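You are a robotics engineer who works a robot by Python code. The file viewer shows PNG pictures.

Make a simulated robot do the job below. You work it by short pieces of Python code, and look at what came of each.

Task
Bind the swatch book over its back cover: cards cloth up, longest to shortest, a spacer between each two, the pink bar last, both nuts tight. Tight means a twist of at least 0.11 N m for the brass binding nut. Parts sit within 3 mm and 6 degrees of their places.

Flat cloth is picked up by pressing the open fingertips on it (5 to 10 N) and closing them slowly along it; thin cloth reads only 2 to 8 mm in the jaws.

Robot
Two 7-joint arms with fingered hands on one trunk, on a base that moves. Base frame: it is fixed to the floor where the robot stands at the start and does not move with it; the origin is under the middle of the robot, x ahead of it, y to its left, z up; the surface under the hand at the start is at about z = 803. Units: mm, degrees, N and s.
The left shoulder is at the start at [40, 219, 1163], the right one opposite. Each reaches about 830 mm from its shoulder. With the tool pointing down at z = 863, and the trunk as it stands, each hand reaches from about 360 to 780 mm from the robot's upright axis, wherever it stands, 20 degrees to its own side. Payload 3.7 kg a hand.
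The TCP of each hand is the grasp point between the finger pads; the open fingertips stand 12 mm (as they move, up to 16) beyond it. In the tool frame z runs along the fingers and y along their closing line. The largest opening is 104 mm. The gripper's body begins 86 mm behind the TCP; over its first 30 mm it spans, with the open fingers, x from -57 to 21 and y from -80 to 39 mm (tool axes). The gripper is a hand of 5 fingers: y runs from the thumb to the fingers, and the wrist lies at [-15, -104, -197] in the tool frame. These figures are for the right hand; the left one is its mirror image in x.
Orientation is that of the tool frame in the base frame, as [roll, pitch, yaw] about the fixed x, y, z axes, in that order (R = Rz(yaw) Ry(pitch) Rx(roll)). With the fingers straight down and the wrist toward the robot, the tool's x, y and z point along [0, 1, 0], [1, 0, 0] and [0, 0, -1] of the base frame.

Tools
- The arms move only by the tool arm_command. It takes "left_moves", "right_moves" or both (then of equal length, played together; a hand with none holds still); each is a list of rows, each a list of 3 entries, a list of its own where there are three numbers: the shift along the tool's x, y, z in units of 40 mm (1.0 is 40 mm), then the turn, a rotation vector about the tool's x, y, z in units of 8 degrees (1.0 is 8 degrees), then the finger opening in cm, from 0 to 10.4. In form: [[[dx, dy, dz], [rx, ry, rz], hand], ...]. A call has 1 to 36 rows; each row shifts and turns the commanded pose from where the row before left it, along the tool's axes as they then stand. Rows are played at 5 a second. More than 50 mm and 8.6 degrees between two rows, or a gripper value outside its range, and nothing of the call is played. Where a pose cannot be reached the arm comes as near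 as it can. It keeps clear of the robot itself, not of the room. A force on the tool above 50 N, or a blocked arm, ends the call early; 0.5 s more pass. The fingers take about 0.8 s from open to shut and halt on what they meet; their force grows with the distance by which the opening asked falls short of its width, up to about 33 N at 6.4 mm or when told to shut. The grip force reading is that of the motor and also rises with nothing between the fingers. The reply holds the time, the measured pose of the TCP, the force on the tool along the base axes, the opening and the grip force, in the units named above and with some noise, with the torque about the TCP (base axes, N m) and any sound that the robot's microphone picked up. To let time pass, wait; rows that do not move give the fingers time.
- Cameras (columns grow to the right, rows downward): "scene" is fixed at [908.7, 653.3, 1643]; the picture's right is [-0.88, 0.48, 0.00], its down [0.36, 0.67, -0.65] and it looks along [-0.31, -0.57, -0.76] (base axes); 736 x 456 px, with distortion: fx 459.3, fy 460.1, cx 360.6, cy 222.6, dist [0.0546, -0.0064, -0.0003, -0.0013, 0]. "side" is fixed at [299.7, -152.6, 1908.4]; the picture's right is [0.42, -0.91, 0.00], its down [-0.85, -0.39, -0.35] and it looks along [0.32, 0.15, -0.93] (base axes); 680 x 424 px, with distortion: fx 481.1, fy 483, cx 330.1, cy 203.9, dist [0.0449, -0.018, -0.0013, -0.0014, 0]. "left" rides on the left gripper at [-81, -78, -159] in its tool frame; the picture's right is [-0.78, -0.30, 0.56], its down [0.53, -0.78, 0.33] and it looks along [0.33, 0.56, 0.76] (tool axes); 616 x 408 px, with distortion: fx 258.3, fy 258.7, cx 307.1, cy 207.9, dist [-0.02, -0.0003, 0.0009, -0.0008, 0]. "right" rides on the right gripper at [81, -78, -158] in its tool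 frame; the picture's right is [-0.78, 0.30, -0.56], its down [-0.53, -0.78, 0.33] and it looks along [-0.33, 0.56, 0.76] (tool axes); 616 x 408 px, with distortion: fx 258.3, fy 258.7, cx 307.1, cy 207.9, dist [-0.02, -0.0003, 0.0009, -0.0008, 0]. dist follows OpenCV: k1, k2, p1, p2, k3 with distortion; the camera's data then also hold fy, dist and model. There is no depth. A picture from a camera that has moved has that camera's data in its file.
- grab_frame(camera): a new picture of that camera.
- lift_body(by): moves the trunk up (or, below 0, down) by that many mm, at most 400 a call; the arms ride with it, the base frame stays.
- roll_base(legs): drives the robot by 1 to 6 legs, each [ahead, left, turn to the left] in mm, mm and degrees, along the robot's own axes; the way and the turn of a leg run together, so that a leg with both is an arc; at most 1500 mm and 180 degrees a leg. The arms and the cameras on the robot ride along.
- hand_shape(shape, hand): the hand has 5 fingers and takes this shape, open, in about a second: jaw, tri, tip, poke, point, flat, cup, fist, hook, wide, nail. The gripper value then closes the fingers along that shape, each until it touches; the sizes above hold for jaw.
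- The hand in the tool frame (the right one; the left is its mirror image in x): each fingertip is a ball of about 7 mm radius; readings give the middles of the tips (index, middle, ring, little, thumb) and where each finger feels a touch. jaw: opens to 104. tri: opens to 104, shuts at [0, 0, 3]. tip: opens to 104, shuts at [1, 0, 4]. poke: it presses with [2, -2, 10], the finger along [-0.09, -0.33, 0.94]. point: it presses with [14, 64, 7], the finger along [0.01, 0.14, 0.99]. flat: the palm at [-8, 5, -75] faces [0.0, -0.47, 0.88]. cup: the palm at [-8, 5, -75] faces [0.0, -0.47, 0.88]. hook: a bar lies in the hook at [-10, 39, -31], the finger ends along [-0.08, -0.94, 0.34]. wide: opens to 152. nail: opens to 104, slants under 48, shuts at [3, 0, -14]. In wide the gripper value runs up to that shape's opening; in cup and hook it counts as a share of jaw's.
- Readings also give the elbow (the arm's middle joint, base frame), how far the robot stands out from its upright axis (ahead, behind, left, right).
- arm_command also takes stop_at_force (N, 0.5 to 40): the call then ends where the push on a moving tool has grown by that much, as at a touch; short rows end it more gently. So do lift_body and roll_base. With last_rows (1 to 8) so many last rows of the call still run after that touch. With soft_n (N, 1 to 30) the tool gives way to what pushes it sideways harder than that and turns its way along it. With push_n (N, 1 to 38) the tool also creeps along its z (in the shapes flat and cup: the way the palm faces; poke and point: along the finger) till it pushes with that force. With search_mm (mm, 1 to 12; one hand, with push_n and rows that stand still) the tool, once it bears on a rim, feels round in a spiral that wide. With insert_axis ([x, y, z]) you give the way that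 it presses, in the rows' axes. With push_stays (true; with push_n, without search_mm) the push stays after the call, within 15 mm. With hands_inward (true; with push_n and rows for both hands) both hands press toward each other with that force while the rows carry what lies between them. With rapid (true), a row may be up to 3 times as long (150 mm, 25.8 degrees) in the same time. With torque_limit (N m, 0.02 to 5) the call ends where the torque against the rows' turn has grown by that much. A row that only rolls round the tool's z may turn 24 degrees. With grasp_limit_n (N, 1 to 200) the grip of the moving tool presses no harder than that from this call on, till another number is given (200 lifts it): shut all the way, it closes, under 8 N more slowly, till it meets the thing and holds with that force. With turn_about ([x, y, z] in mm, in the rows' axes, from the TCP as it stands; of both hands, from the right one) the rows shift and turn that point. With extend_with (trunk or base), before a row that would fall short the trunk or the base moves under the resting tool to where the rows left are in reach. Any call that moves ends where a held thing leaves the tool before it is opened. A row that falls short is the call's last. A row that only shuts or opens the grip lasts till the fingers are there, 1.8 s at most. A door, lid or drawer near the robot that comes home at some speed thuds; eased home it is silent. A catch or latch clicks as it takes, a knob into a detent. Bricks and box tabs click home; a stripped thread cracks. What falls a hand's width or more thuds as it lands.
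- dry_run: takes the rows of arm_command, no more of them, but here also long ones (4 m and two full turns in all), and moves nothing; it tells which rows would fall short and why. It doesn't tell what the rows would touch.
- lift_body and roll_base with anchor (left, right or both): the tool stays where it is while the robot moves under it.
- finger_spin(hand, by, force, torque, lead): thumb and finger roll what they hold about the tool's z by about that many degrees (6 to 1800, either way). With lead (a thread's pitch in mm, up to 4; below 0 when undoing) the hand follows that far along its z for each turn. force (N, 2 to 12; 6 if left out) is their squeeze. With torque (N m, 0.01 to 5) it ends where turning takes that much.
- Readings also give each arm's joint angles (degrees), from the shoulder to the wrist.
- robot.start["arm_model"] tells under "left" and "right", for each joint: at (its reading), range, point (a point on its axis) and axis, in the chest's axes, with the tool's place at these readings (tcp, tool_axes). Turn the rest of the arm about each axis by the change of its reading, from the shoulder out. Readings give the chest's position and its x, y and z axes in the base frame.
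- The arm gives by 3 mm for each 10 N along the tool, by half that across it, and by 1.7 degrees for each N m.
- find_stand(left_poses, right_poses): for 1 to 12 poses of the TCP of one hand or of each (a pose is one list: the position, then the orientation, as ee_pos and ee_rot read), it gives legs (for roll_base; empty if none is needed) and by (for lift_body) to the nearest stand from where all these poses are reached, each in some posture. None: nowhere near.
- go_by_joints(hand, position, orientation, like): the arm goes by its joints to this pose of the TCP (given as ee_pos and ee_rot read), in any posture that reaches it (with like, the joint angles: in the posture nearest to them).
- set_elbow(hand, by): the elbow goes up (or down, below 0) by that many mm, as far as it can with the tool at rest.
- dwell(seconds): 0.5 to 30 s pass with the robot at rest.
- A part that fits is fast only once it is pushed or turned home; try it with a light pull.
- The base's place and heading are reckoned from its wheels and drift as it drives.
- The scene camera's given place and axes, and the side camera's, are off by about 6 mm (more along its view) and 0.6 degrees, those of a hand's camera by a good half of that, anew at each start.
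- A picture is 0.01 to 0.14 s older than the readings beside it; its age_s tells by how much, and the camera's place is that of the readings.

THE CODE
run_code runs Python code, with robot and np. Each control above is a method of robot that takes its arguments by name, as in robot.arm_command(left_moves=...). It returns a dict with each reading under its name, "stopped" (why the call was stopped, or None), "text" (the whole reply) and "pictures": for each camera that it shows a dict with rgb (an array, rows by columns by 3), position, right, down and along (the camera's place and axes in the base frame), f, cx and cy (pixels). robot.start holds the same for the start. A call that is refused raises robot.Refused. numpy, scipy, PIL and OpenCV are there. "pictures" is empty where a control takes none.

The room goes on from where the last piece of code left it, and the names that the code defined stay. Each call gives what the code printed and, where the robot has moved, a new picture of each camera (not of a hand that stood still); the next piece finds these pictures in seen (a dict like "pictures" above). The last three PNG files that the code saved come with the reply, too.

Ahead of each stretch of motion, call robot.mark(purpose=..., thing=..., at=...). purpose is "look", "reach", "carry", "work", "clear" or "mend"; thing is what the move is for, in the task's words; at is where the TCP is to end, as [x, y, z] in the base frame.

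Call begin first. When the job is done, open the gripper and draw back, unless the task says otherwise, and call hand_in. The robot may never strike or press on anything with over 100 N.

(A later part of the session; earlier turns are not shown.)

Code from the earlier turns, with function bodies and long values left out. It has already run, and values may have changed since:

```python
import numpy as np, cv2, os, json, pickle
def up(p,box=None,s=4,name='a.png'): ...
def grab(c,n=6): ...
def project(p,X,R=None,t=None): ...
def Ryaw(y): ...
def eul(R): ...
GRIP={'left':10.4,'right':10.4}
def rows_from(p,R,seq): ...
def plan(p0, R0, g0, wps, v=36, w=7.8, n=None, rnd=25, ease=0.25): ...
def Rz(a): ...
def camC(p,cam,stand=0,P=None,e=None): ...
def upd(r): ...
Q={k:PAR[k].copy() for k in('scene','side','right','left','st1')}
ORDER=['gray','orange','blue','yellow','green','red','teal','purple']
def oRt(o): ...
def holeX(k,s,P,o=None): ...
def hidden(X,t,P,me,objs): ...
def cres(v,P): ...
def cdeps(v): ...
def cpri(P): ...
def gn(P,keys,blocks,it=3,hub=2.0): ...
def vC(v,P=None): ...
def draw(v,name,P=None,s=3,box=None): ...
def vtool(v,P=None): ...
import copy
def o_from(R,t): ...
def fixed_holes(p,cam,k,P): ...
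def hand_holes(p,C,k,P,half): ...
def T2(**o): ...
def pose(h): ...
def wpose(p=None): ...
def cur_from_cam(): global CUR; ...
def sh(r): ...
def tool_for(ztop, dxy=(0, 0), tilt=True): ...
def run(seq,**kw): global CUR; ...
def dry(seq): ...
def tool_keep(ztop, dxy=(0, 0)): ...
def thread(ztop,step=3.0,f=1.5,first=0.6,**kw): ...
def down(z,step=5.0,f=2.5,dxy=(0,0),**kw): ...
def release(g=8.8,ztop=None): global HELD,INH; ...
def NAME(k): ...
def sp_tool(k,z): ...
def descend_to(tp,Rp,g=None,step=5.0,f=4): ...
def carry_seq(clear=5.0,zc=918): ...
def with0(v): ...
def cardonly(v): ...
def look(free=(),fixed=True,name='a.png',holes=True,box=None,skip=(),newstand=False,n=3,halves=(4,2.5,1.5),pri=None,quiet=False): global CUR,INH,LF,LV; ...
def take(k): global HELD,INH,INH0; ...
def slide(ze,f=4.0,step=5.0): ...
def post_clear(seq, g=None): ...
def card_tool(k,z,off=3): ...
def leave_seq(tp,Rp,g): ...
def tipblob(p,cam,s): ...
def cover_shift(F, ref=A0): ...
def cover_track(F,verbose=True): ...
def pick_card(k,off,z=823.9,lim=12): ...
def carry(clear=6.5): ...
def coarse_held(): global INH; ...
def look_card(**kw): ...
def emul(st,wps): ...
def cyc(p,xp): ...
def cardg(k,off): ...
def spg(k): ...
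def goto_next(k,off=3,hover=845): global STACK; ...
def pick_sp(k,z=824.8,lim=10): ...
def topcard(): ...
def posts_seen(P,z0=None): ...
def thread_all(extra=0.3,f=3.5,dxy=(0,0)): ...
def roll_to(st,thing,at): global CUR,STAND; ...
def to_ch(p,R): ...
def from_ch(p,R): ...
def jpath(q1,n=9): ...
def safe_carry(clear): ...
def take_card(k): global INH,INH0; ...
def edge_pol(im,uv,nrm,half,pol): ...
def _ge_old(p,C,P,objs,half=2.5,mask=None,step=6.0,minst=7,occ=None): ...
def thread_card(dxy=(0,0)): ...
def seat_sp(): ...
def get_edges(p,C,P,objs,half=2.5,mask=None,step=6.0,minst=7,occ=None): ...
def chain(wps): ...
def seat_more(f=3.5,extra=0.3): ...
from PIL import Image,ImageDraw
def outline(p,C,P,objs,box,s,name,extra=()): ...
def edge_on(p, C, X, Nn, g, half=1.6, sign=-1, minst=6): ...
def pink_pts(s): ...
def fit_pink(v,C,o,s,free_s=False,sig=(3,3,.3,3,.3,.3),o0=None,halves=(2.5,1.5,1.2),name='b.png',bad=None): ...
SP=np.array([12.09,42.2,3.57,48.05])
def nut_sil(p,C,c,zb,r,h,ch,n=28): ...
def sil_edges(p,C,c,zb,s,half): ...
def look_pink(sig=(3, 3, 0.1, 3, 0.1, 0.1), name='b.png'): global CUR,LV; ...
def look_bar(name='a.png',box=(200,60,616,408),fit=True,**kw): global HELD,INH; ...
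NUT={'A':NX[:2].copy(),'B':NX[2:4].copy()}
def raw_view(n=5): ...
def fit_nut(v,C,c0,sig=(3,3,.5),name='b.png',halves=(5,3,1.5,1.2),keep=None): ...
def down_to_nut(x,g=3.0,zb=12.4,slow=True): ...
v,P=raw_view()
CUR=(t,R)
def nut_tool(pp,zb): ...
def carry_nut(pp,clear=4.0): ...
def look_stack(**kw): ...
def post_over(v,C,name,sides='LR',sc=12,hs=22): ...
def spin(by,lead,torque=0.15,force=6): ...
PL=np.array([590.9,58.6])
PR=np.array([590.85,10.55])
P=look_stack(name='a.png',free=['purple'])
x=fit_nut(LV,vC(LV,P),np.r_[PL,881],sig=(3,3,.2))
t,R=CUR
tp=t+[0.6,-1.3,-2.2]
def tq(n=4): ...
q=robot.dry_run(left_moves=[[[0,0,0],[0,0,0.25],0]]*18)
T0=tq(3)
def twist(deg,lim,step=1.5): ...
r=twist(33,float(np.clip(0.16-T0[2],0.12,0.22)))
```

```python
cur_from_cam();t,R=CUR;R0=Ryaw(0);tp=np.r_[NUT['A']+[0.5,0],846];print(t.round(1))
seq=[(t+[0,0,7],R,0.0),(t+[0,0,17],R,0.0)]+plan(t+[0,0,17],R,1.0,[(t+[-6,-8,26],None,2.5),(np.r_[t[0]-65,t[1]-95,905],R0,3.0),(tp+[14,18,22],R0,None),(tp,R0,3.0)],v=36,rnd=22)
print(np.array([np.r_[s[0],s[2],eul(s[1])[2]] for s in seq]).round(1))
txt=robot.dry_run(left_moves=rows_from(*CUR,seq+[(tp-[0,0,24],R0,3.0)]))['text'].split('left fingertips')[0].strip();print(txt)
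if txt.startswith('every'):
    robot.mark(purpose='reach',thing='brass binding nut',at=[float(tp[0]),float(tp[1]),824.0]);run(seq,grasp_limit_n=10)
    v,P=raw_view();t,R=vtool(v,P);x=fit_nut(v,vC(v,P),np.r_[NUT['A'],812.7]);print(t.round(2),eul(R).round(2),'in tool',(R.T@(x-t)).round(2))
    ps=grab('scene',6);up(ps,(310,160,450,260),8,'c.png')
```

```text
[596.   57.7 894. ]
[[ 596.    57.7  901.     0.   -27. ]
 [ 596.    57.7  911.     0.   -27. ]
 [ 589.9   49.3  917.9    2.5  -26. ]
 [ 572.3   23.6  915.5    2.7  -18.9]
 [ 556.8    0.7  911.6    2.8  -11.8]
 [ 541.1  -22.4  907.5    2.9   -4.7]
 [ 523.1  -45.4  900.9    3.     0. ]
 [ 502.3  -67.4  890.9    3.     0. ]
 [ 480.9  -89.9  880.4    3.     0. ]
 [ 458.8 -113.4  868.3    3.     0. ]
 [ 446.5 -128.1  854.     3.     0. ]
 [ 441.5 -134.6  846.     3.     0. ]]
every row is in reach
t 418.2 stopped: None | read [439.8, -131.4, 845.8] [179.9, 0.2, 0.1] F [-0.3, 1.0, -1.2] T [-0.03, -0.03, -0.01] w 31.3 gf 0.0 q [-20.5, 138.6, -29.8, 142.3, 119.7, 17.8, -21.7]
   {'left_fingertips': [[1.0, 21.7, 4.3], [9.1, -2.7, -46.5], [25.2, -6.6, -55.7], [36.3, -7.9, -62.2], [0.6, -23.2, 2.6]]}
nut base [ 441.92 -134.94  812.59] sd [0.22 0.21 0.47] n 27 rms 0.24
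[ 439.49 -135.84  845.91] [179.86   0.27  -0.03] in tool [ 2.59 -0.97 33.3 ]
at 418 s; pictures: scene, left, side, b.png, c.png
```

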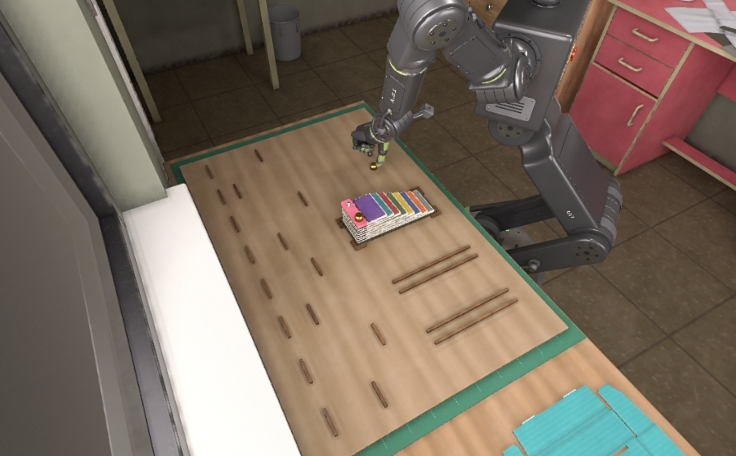

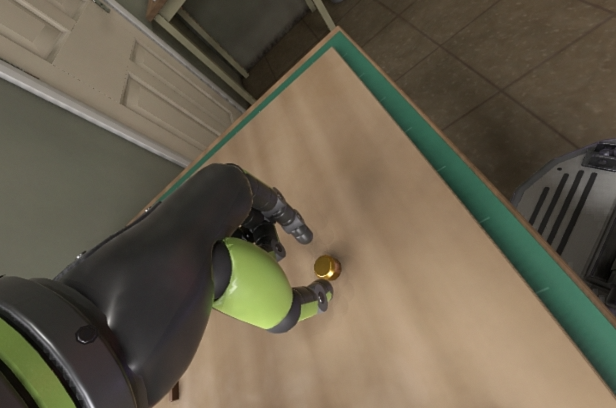

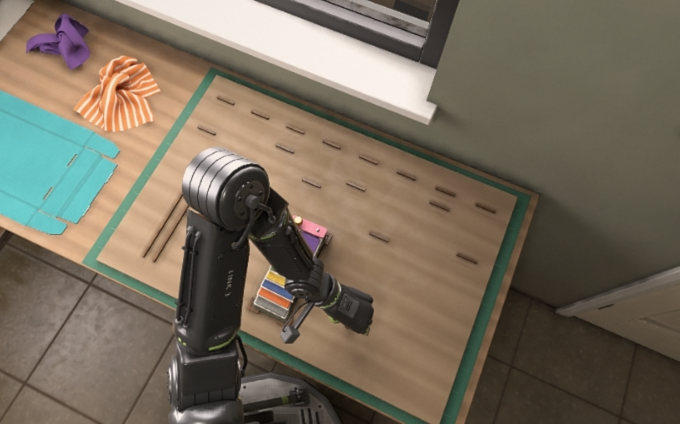

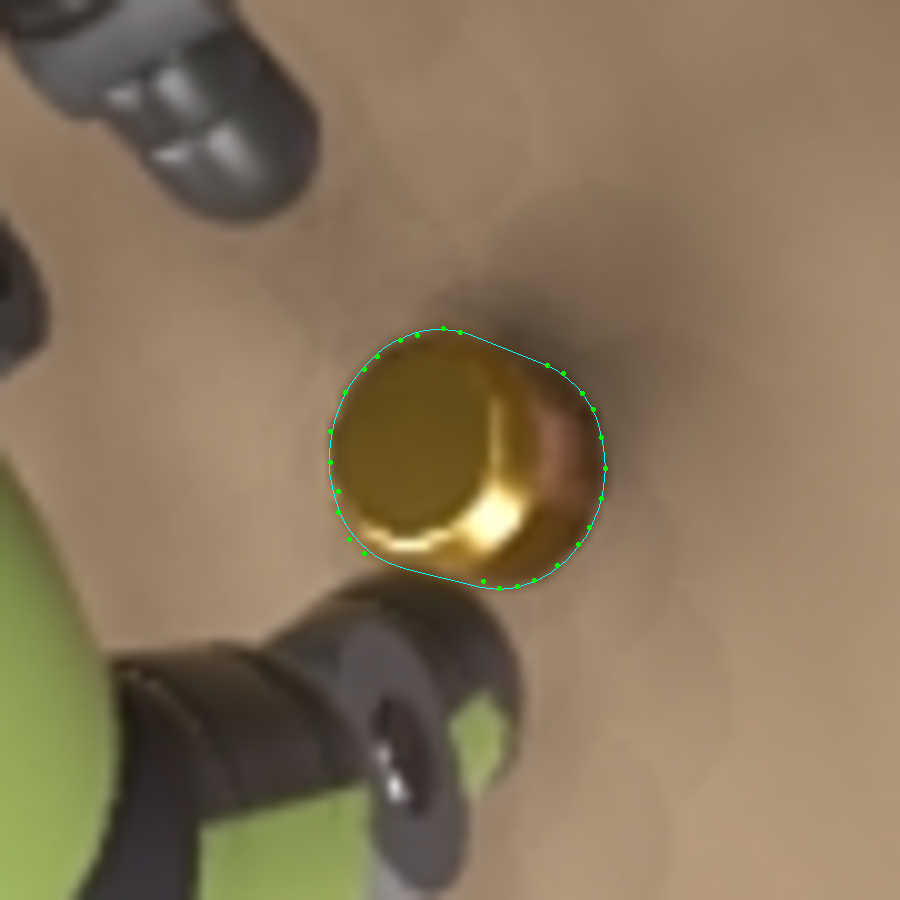

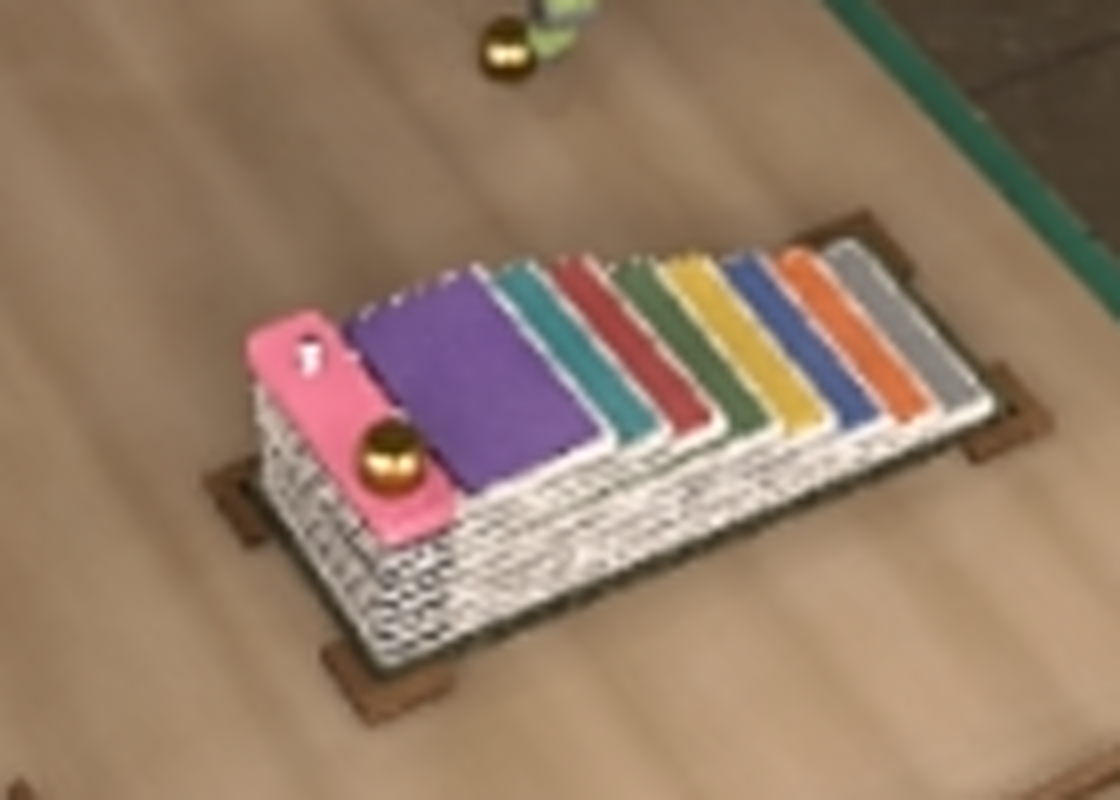

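```python
CUR=(t,R)
txt=chain([(np.r_[x[:2],824],0),(np.r_[x[:2]+[10,10],875],0),([510,-70,916],0),(np.r_[PR,915],0),(np.r_[PR,892],0),(np.r_[PR,892],-35)]);print(txt)
if txt.startswith('every'):
    R0=Ryaw(0);tp=np.r_[x[0]+0.2,x[1]-0.4,x[2]+12.1]
    r=run([(np.r_[tp[:2],z],R0,2.8) for z in np.linspace(t[2],tp[2],6)[1:]],stop_at_force=3)
    v,P=raw_view();t,R=vtool(v,P);x=fit_nut(v,vC(v,P),t+R@[0,0,12.1],sig=(3,3,.4),name=None);d=R.T@(x-t);print(t.round(2),eul(R).round(2),'in tool',d.round(2));CUR=(t,R)
    if abs(d[0])<1.3 and abs(d[1])<1.8:
        r=run([(t,R,1.0)],grasp_limit_n=10)
        v,P=raw_view();t,R=vtool(v,P);x=fit_nut(v,vC(v,P),t+R@[0,0,12],sig=(3,3,.4));NIN=R.T@(x-t);print('in tool',NIN.round(2));CUR=(t,R)
```

```text
every row is in reach
t 419.5 stopped: None | read [441.2, -131.2, 823.7] [-179.7, 0.1, 0.1] F [-0.1, 0.0, -0.4] T [0.0, 0.01, 0.03] w 29.3 gf 0.0 q [-26.2, 137.3, -27.9, 140.7, 123.6, 20.5, -26.8]
   {'left_fingertips': [[0.2, 21.1, 3.6], [8.8, -3.8, -46.8], [25.2, -6.6, -55.7], [36.3, -7.9, -62.2], [0.8, -21.9, 3.2]]}
nut base [ 442.18 -133.47  811.31] sd [0.25 0.24 0.49] n 28 rms 0.21
[ 442.68 -133.56  823.73] [-179.62    0.04    0.08] in tool [-0.49 -0.01 12.43]
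t 421.0 stopped: None | read [441.6, -130.9, 825.1] [-179.7, 0.2, 0.1] F [-0.3, -0.3, 0.1] T [-0.03, -0.02, -0.03] w 16.4 gf 4.8 q [-26.1, 137.2, -28.1, 140.6, 123.4, 20.5, -26.8]
   {'left_mean force': [0.01, -0.08, 0.67], 'left_fingertips': [[-1.5, 14.2, 5.0], [9.1, -2.4, -53.5], [25.6, -6.4, -60.7], [35.4, -8.0, -67.5], [-0.4, -14.5, 3.5]], 'left_touch': [[-2.0, 10.7, 4.3], None, None, None, [-2.0, -10.4, 1.7]]}
nut base [ 441.08 -134.05  812.24] sd [0.2  0.22 0.38] n 18 rms 0.32
in tool [-1.93  0.35 11.98]
at 421 s; pictures: scene, left, side, b.png
```

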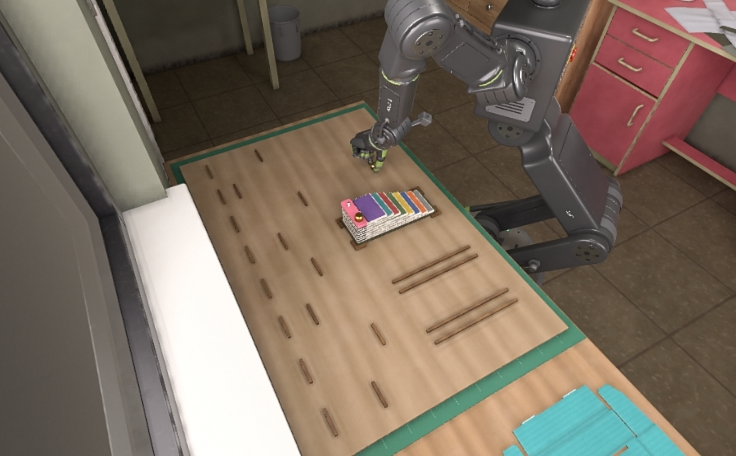

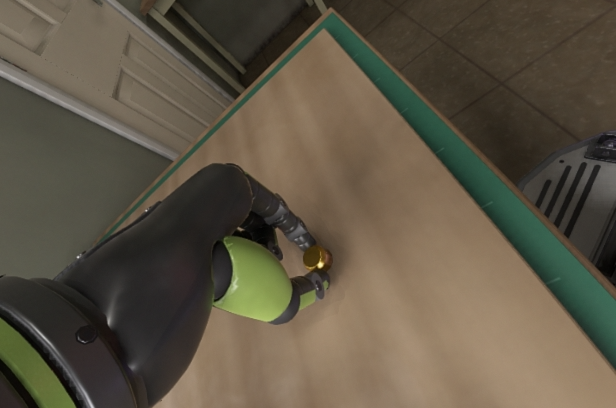

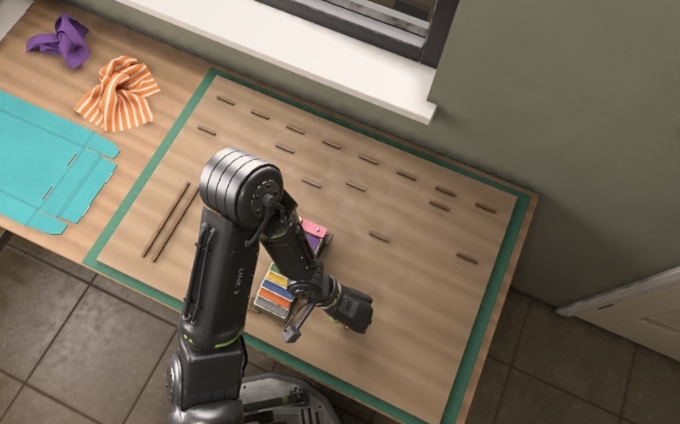

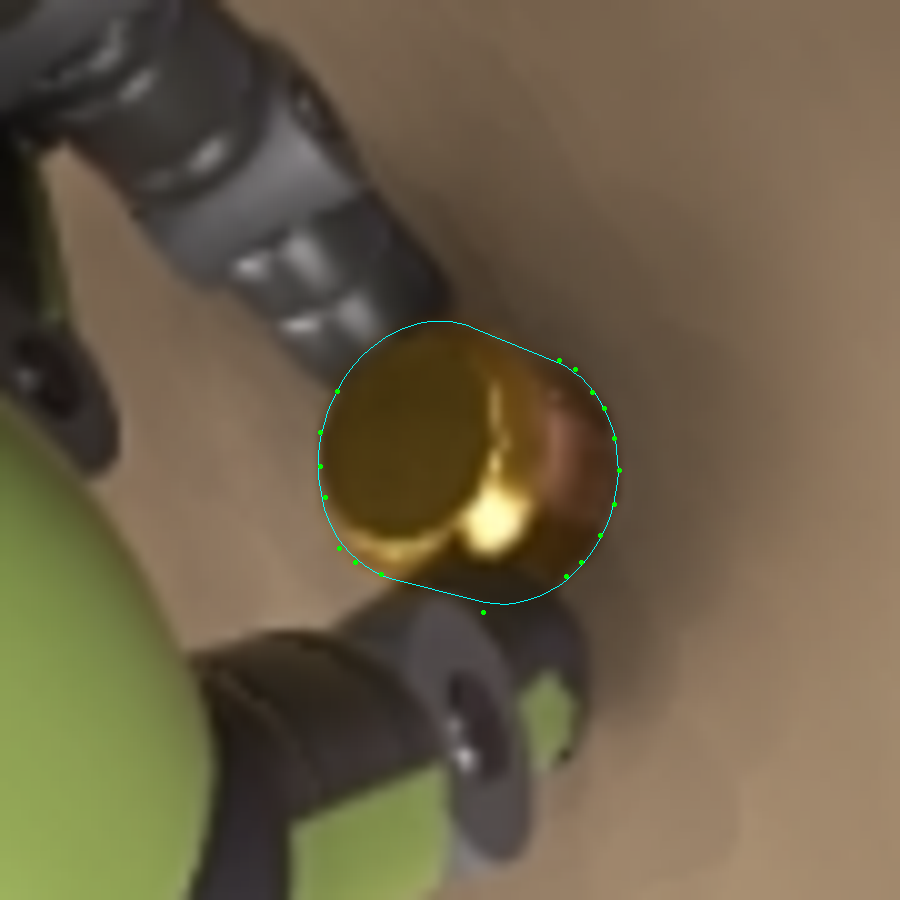

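```python
P3=copy.deepcopy(Q);V3=LV;C3=vC(V3,P3)
o3,_=fit_pink(V3,C3,Q['o_pink'],SP,sig=(2,2,.1,2,.1,.1),halves=(3,2,1.2),bad=lambda X,K:(K==2)|((X[:,0]>0)&(X[:,1]<10))|((X[:,0]>0)&(X[:,1]<30)&(K==0)),name='c.png')
PRs=PR.copy();PR=np.array([591.3,11.0]);post_over(V3,C3,'a.png','R',sc=20,hs=16);PR=PRs
ps=grab('scene',8);Cs=camC(ps,'scene',0,Q);box=(338,190,372,226);sc=26
im=Image.fromarray(ps['rgb']).crop(box).resize(((box[2]-box[0])*sc,(box[3]-box[1])*sc),Image.BICUBIC);d=ImageDraw.Draw(im);a=np.linspace(0,6.283,40)
for c,z,r_ in ((PR,881,2.85),(PR,890,2.85),(PL,881,9.4),(PL,893,9.4)):
    d.line([tuple(q) for q in (project(ps,np.c_[c[0]+r_*np.cos(a),c[1]+r_*np.sin(a),np.full(40,z)],*Cs)-box[:2]+.5)*sc],fill=(0,255,255))
im.save('b.png')
```

```text
pink [591.42  35.11 880.96   0.85  -0.     0.  ] [12.09 42.2   3.57 48.05] sd [0.1  0.24 0.1  0.21 0.1  0.1 ] n [np.int64(14), np.int64(3), np.int64(0)] rms 0.12
at 421 s; pictures: c.png, a.png, b.png
```

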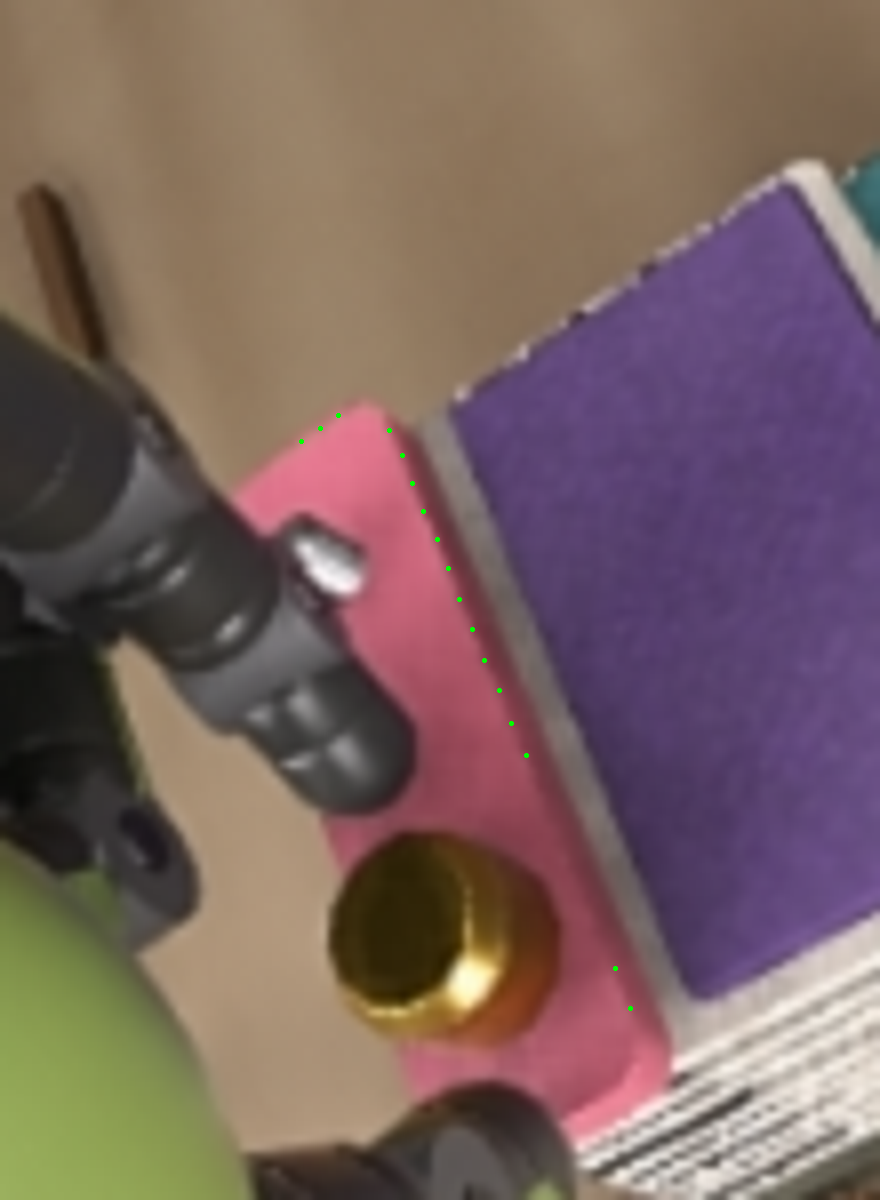

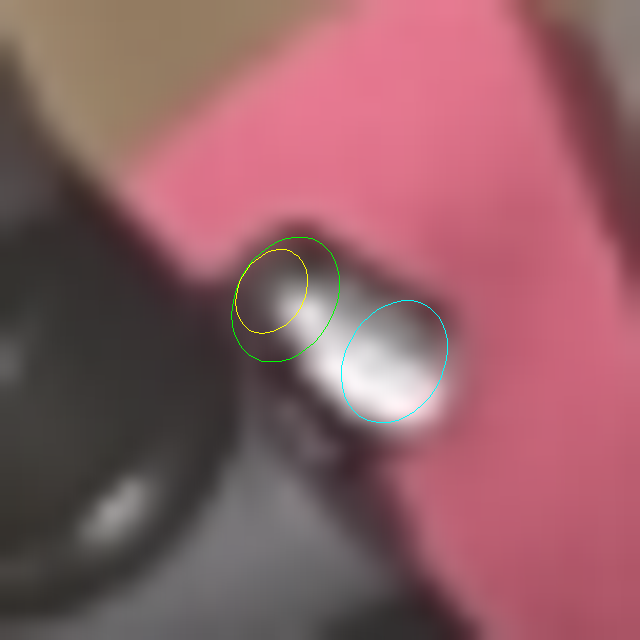

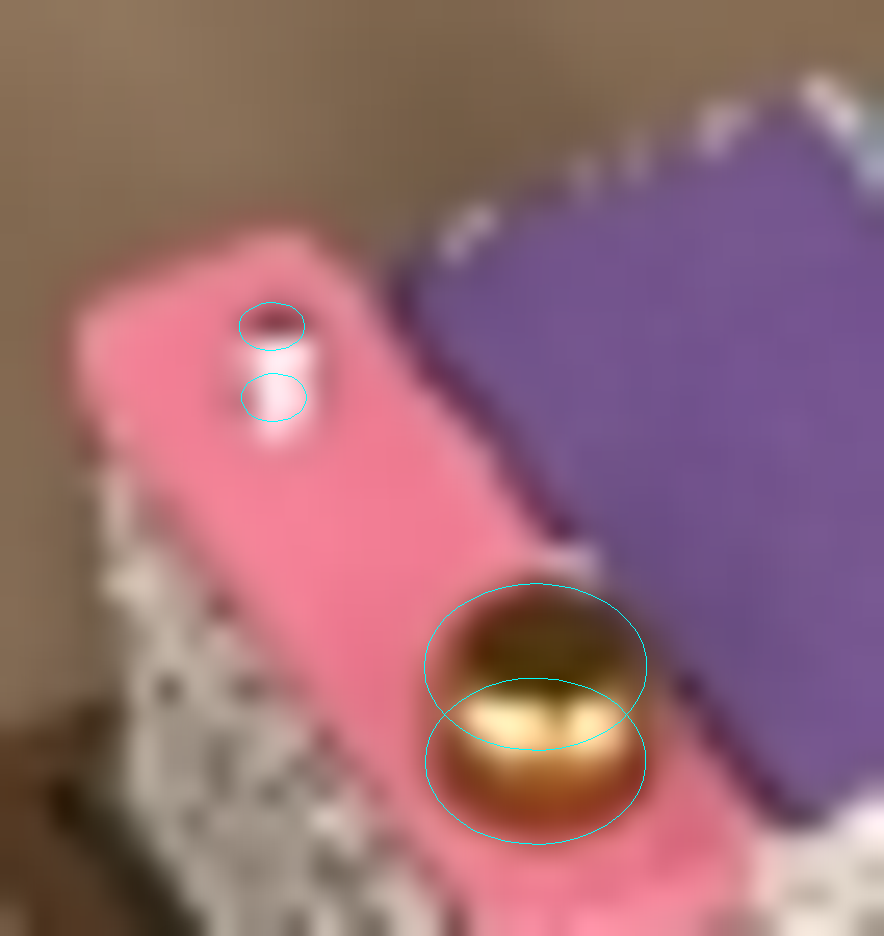

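```python
PR=np.array([590.3,10.9]);PL=np.array([590.0,59.1])
def look_free(name='a.png'):
    # the book has moved in its stops: all cards are refitted, the tool pose rests on the camera's own data
    return look(skip=['pink'],holes=False,fixed=False,box=(200,60,616,408),n=5,halves=(4,3,2,1.5),free=ORDER,pri=[1.2,1.2,.15,1.0,.05,.05],name=name)
if carry_nut(PR,4.5):
    P=look_free();t,R=CUR;C=vC(LV,P)
    x=fit_nut(LV,C,t+R@NIN,sig=(3,3,.2));print('in tool',(R.T@(x-t)).round(2))
    xl=fit_nut(LV,C,np.r_[PL,881],sig=(3,3,.2),name=None)
    o,_=fit_pink(LV,C,Q['o_pink'],SP,sig=(2,2,.1,2,.1,.1),halves=(3,2,1.2),bad=lambda X,K:(K==2),name='c.png')
```

```text
every row is in reach
t 423.8 stopped: None | read [591.6, 16.6, 906.6] [179.8, -0.4, 0.0] F [0.3, 0.0, -0.6] T [0.01, -0.02, 0.0] w 15.1 gf 3.9 q [53.2, 123.3, -73.9, 110.9, 139.7, -47.5, -67.0]
   {'left_fingertips': [[-1.5, 14.2, 5.0], [8.4, -2.6, -57.3], [24.4, -6.2, -63.8], [36.8, -6.8, -68.9], [-0.4, -14.5, 3.5]], 'left_touch': [[-1.7, 8.0, 3.7], None, None, None, [-1.8, -9.6, 2.0]]}
tool [592.34  11.05 906.61] [179.8   -0.39   0.06] e [-0.   -0.09 -0.04  0.23 -0.37 -0.21] sd [0.51 0.53 0.39] rms 0.38 185 []
   gray [591.56  35.38 824.6   -0.47  -0.     0.  ] +- [0.47 1.02 0.15 0.33 0.05 0.05] n 12 | to posts [ 0.71  0.83 -0.41]
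   orange [591.2   34.96 830.9   -0.98   0.    -0.  ] +- [0.43 0.72 0.15 0.23 0.05 0.05] n 18 | to posts [ 0.35  0.41 -0.92]
   blue [591.08  35.34 837.71  -1.04   0.01   0.  ] +- [0.41 0.57 0.15 0.19 0.05 0.05] n 25 | to posts [ 0.23  0.79 -0.99]
   yellow [590.89  34.78 844.96  -0.6    0.    -0.  ] +- [0.4  0.54 0.15 0.19 0.05 0.05] n 25 | to posts [ 0.04  0.23 -0.54]
   green [590.83  34.61 851.83  -0.48   0.     0.  ] +- [0.39 0.51 0.15 0.19 0.05 0.05] n 23 | to posts [-0.02  0.06 -0.42]
   red [590.45  37.76 859.64   1.05   0.     0.  ] +- [0.38 0.5  0.15 0.21 0.05 0.05] n 23 | to posts [-0.4   3.21  1.11]
   teal [590.24  34.14 866.77   1.4   -0.    -0.  ] +- [0.39 0.47 0.15 0.2  0.05 0.05] n 23 | to posts [-0.61 -0.41  1.46]
   purple [589.99  34.07 875.18   1.38  -0.    -0.  ] +- [0.4  0.43 0.15 0.18 0.05 0.05] n 36 | to posts [-0.86 -0.48  1.43]
nut base [590.74  10.59 894.57] sd [0.15 0.16 0.21] n 20 rms 0.36
in tool [-1.69  0.41 12.03]
nut base [590.81  58.37 881.1 ] sd [0.14 0.08 0.23] n 28 rms 0.31
pink [590.36  34.54 880.94   1.5    0.01   0.  ] [12.09 42.2   3.57 48.05] sd [0.07 0.13 0.1  0.16 0.1  0.1 ] n [np.int64(25), np.int64(5), np.int64(0)] rms 0.32
at 424 s; pictures: scene, left, side, a.png, b.png, c.png
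```

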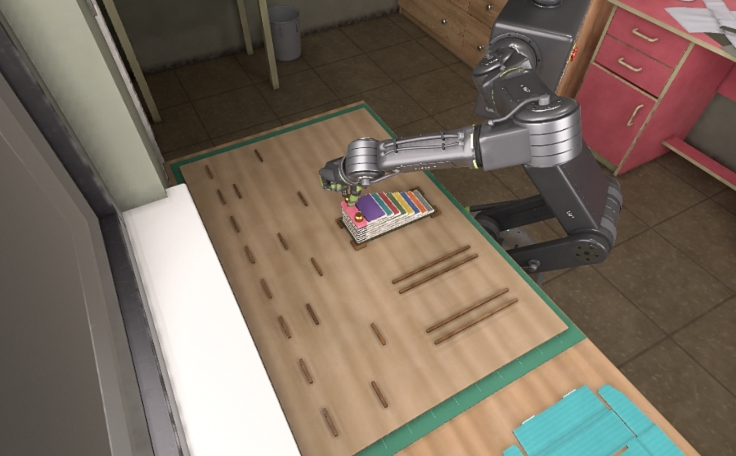

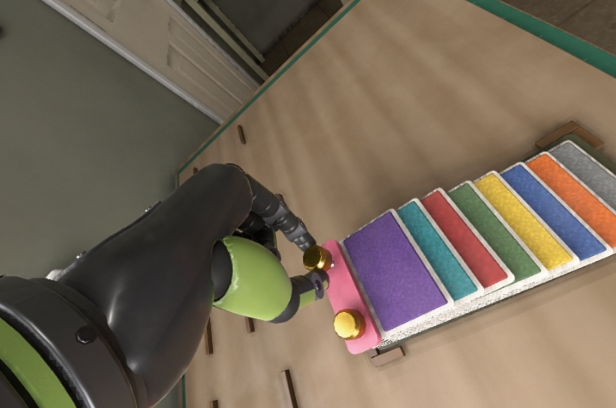

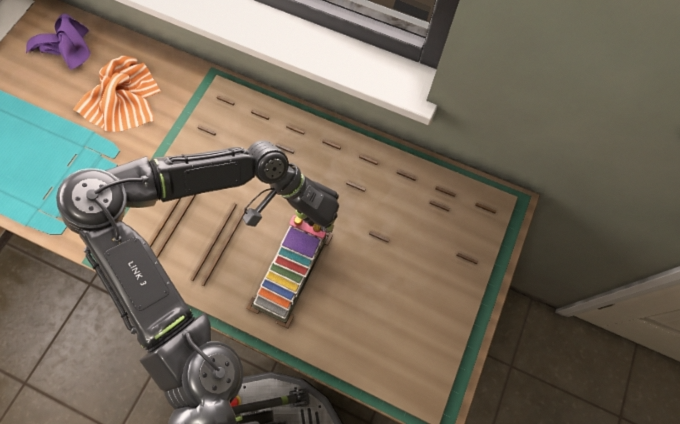

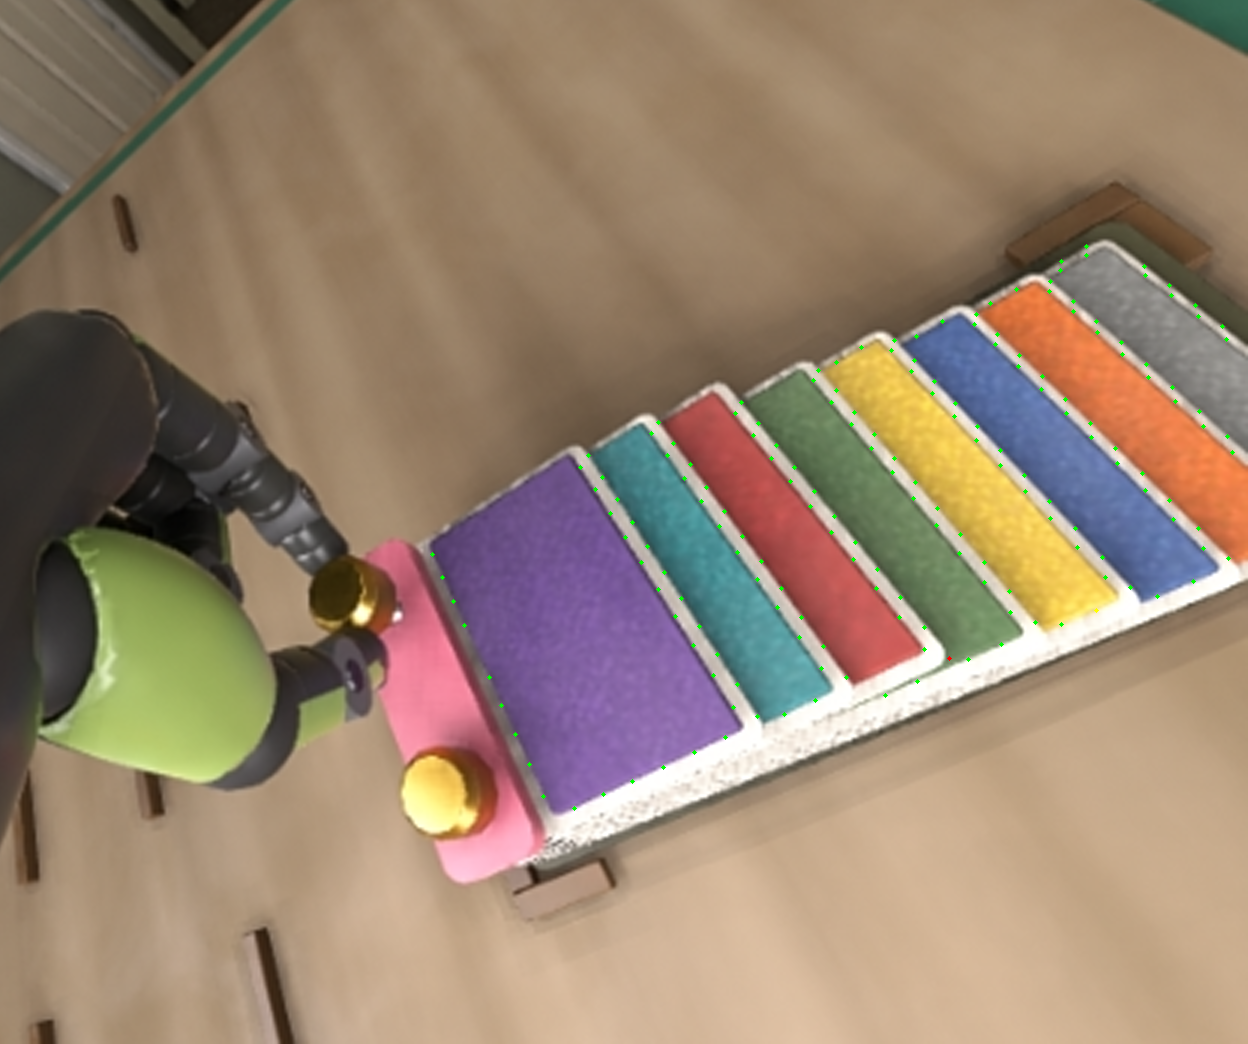

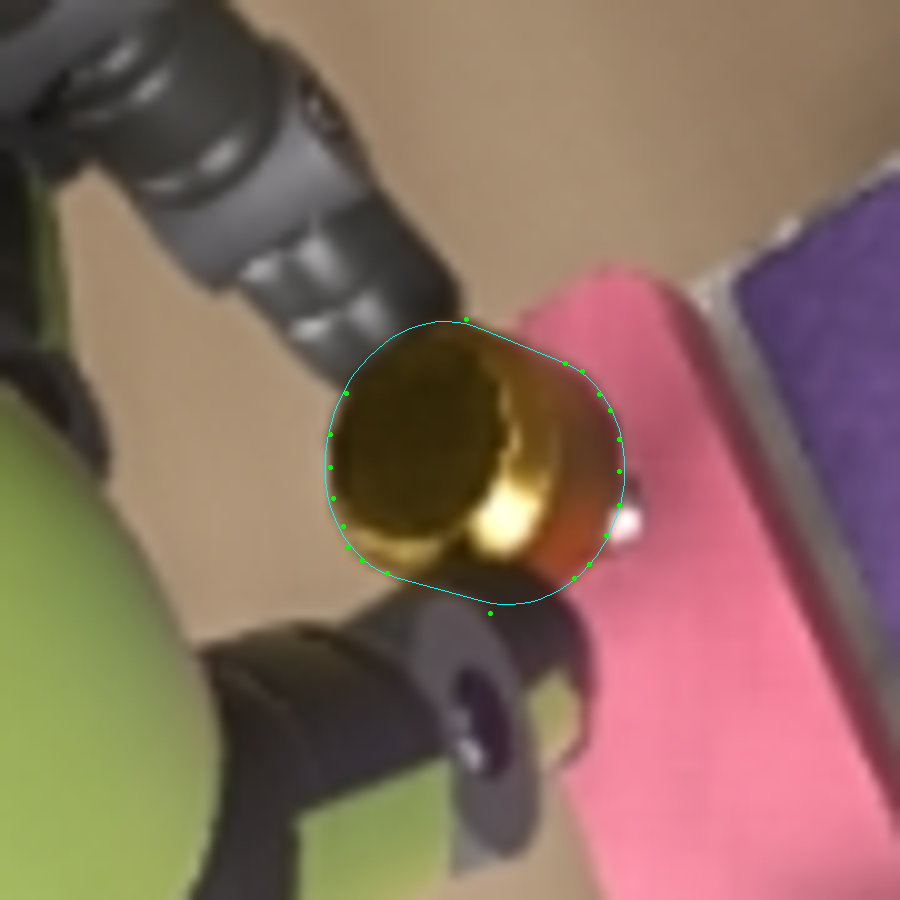

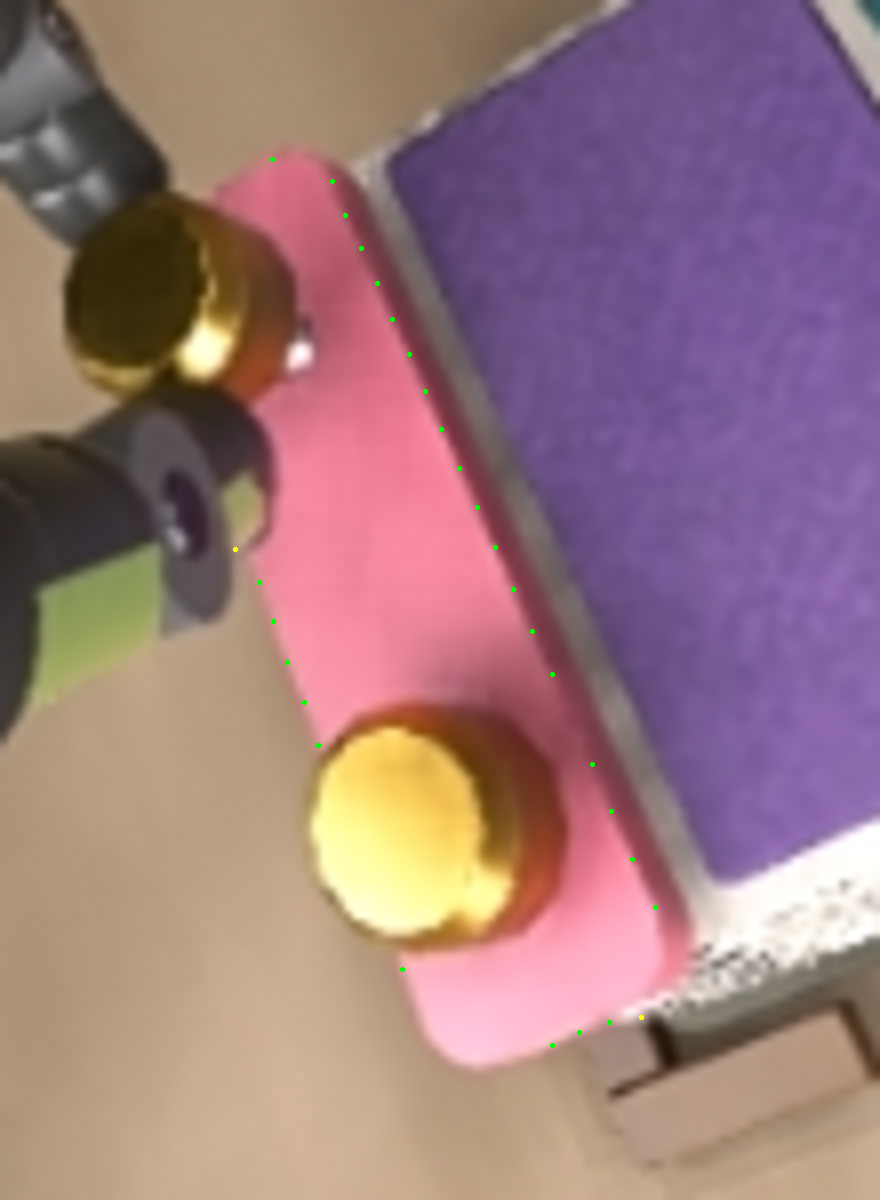

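```python
Q['o_red'][1]=34.4
NIN=CUR[1].T@(x-CUR[0]);PR=np.array([590.65,10.4]);PL=xl[:2].copy();g=GRIP['left'];Q['o_pink']=o.copy()
r=run([(*nut_tool(PR,z),g) for z in (893.5,892,890.5,889,887.5,886.2,885.2,884.3,883.5,882.7)],stop_at_force=2.0)
P=look_stack(name=None);t,R=CUR;C=vC(LV,P)
x=fit_nut(LV,C,t+R@NIN,sig=(3,3,.3));print('in tool',(R.T@(x-t)).round(2))
xl=fit_nut(LV,C,np.r_[PL,881],sig=(3,3,.2),name=None);NV=[(LV,C)]
```

```text
t 426.5 stopped: stopped in row 10 (left hand): the force on the tool changed by as much as was asked; the commanded pose now lies on the row's line, as far along as the tool got | read [590.4, 15.6, 896.4] [180.0, 0.2, 0.0] F [1.1, -0.8, 0.9] T [-0.02, 0.0, 0.03] w 14.8 gf 5.3 q [53.3, 122.1, -75.4, 110.4, 139.5, -46.8, -67.5]
   {'left_fingertips': [[-1.5, 14.2, 5.0], [7.8, -2.7, -57.8], [25.2, -4.7, -65.6], [36.5, -5.9, -70.3], [-0.4, -14.5, 3.5]], 'left_touch': [[-1.8, 9.8, 3.6], None, None, None, [-2.7, -9.8, 1.9]], 'stopped in row 10 (left hand)': "the force on the tool changed by as much as was asked; the commanded pose now lies on the row's line, as far along as the tool got"}
tool [592.41  10.58 896.12] [179.85   0.17   0.  ] e [-0.07 -0.09 -0.04  0.52 -0.4   0.16] sd [0.24 0.3  0.2 ] rms 0.34 179 []
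nut base [591.08   9.64 884.05] sd [0.17 0.2  0.3 ] n 19 rms 0.36
in tool [-1.29  0.91 12.08]
nut base [590.83  58.34 881.12] sd [0.15 0.08 0.24] n 28 rms 0.3
at 426 s; pictures: scene, left, side, b.png
```

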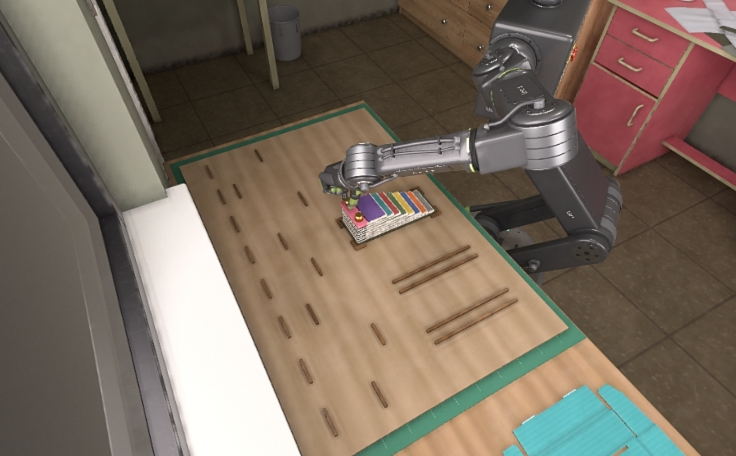

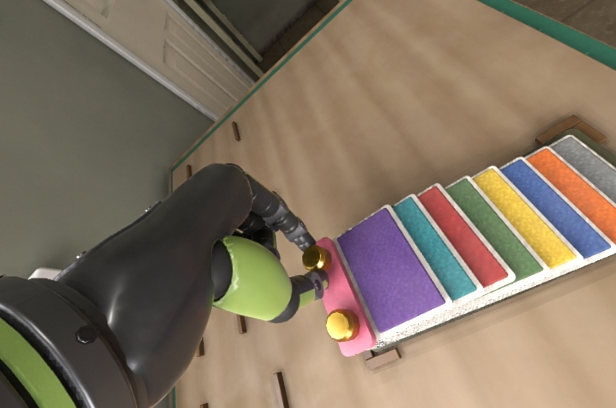

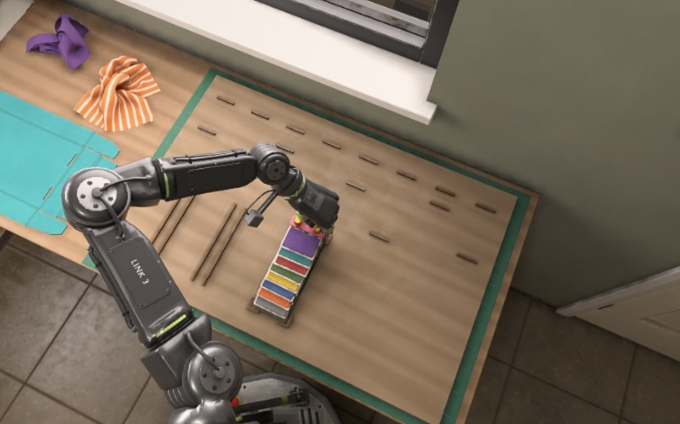

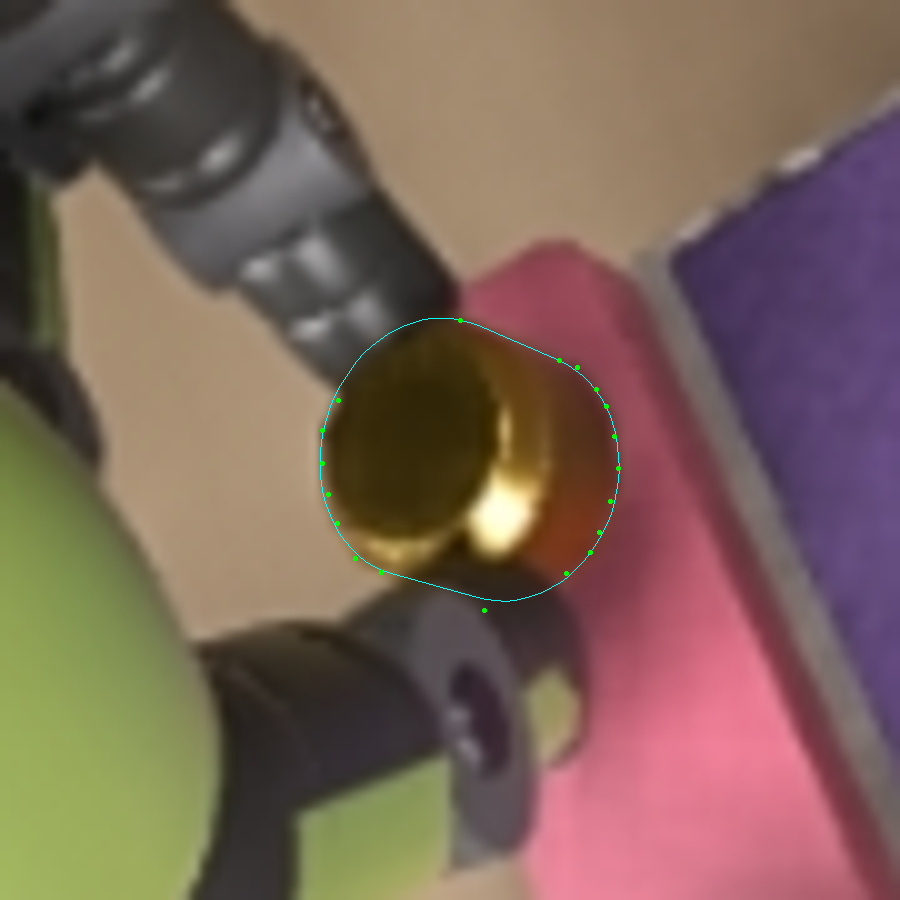

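```python
def spin(by,lead,force=6,**kw):
    r=upd(robot.finger_spin(hand='left',by=by,force=force,lead=lead,**kw));print('stopped:',r['stopped']);print('\n'.join(l for l in r['text'].split('\n') if not l.startswith(('right','chest','trunk','stands','robot x','left_elbow'))));return r
def see_nuts():
    P=look_stack(name=None);t,R=CUR;C=vC(LV,P);NV.append((LV,C))
    xl=fit_nut(LV,C,np.r_[PL,881],sig=(3,3,.05),name=None)
    x=fit_nut(LV,C,np.r_[xl[0]-0.2,xl[1]-48.05,882],sig=(.3,.05,4));print('in tool',(R.T@(x-t)).round(2));return P,x,xl
robot.mark(purpose='work',thing='brass binding nut',at=[float(a) for a in CUR[0]+[0,0,-3.5]])
r=spin(1080,1.0)
P,x,xl=see_nuts()
```

```text
stopped: None
clock: 481.9
left_ee_pos: [591.8, 15.5, 893.6]
left_ee_rot: [180.0, 0.2, 0.0]
left_force: [0.7, -0.3, -0.7]
left_ft_torque: [0.03, 0.03, -0.02]
left_grip_width: 24.6
left_finger_force: 0.1
left_shape: tip
left_fingertips: [[-1.1, 19.0, 3.4], [8.3, -3.0, -50.8], [25.7, -6.1, -58.3], [37.2, -7.2, -64.5], [0.1, -18.6, 3.0]]
left_joint angles: [53.3, 121.9, -75.9, 110.4, 139.5, -46.4, -67.7]
fingers rolled: 1083.0
strokes: 28
tool [592.12   9.95 892.92] [179.85   0.21  -0.04] e [-0.09 -0.11  0.   -0.39 -1.96  0.32] sd [0.24 0.31 0.2 ] rms 0.38 178 []
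nut base [590.84  58.35 881.01] sd [0.1  0.07 0.05] n 28 rms 0.33
nut base [590.61  10.29 881.57] sd [0.13 0.05 0.24] n 23 rms 0.31
in tool [-1.47 -0.37 11.36]
at 482 s; pictures: scene, left, side, b.png
```

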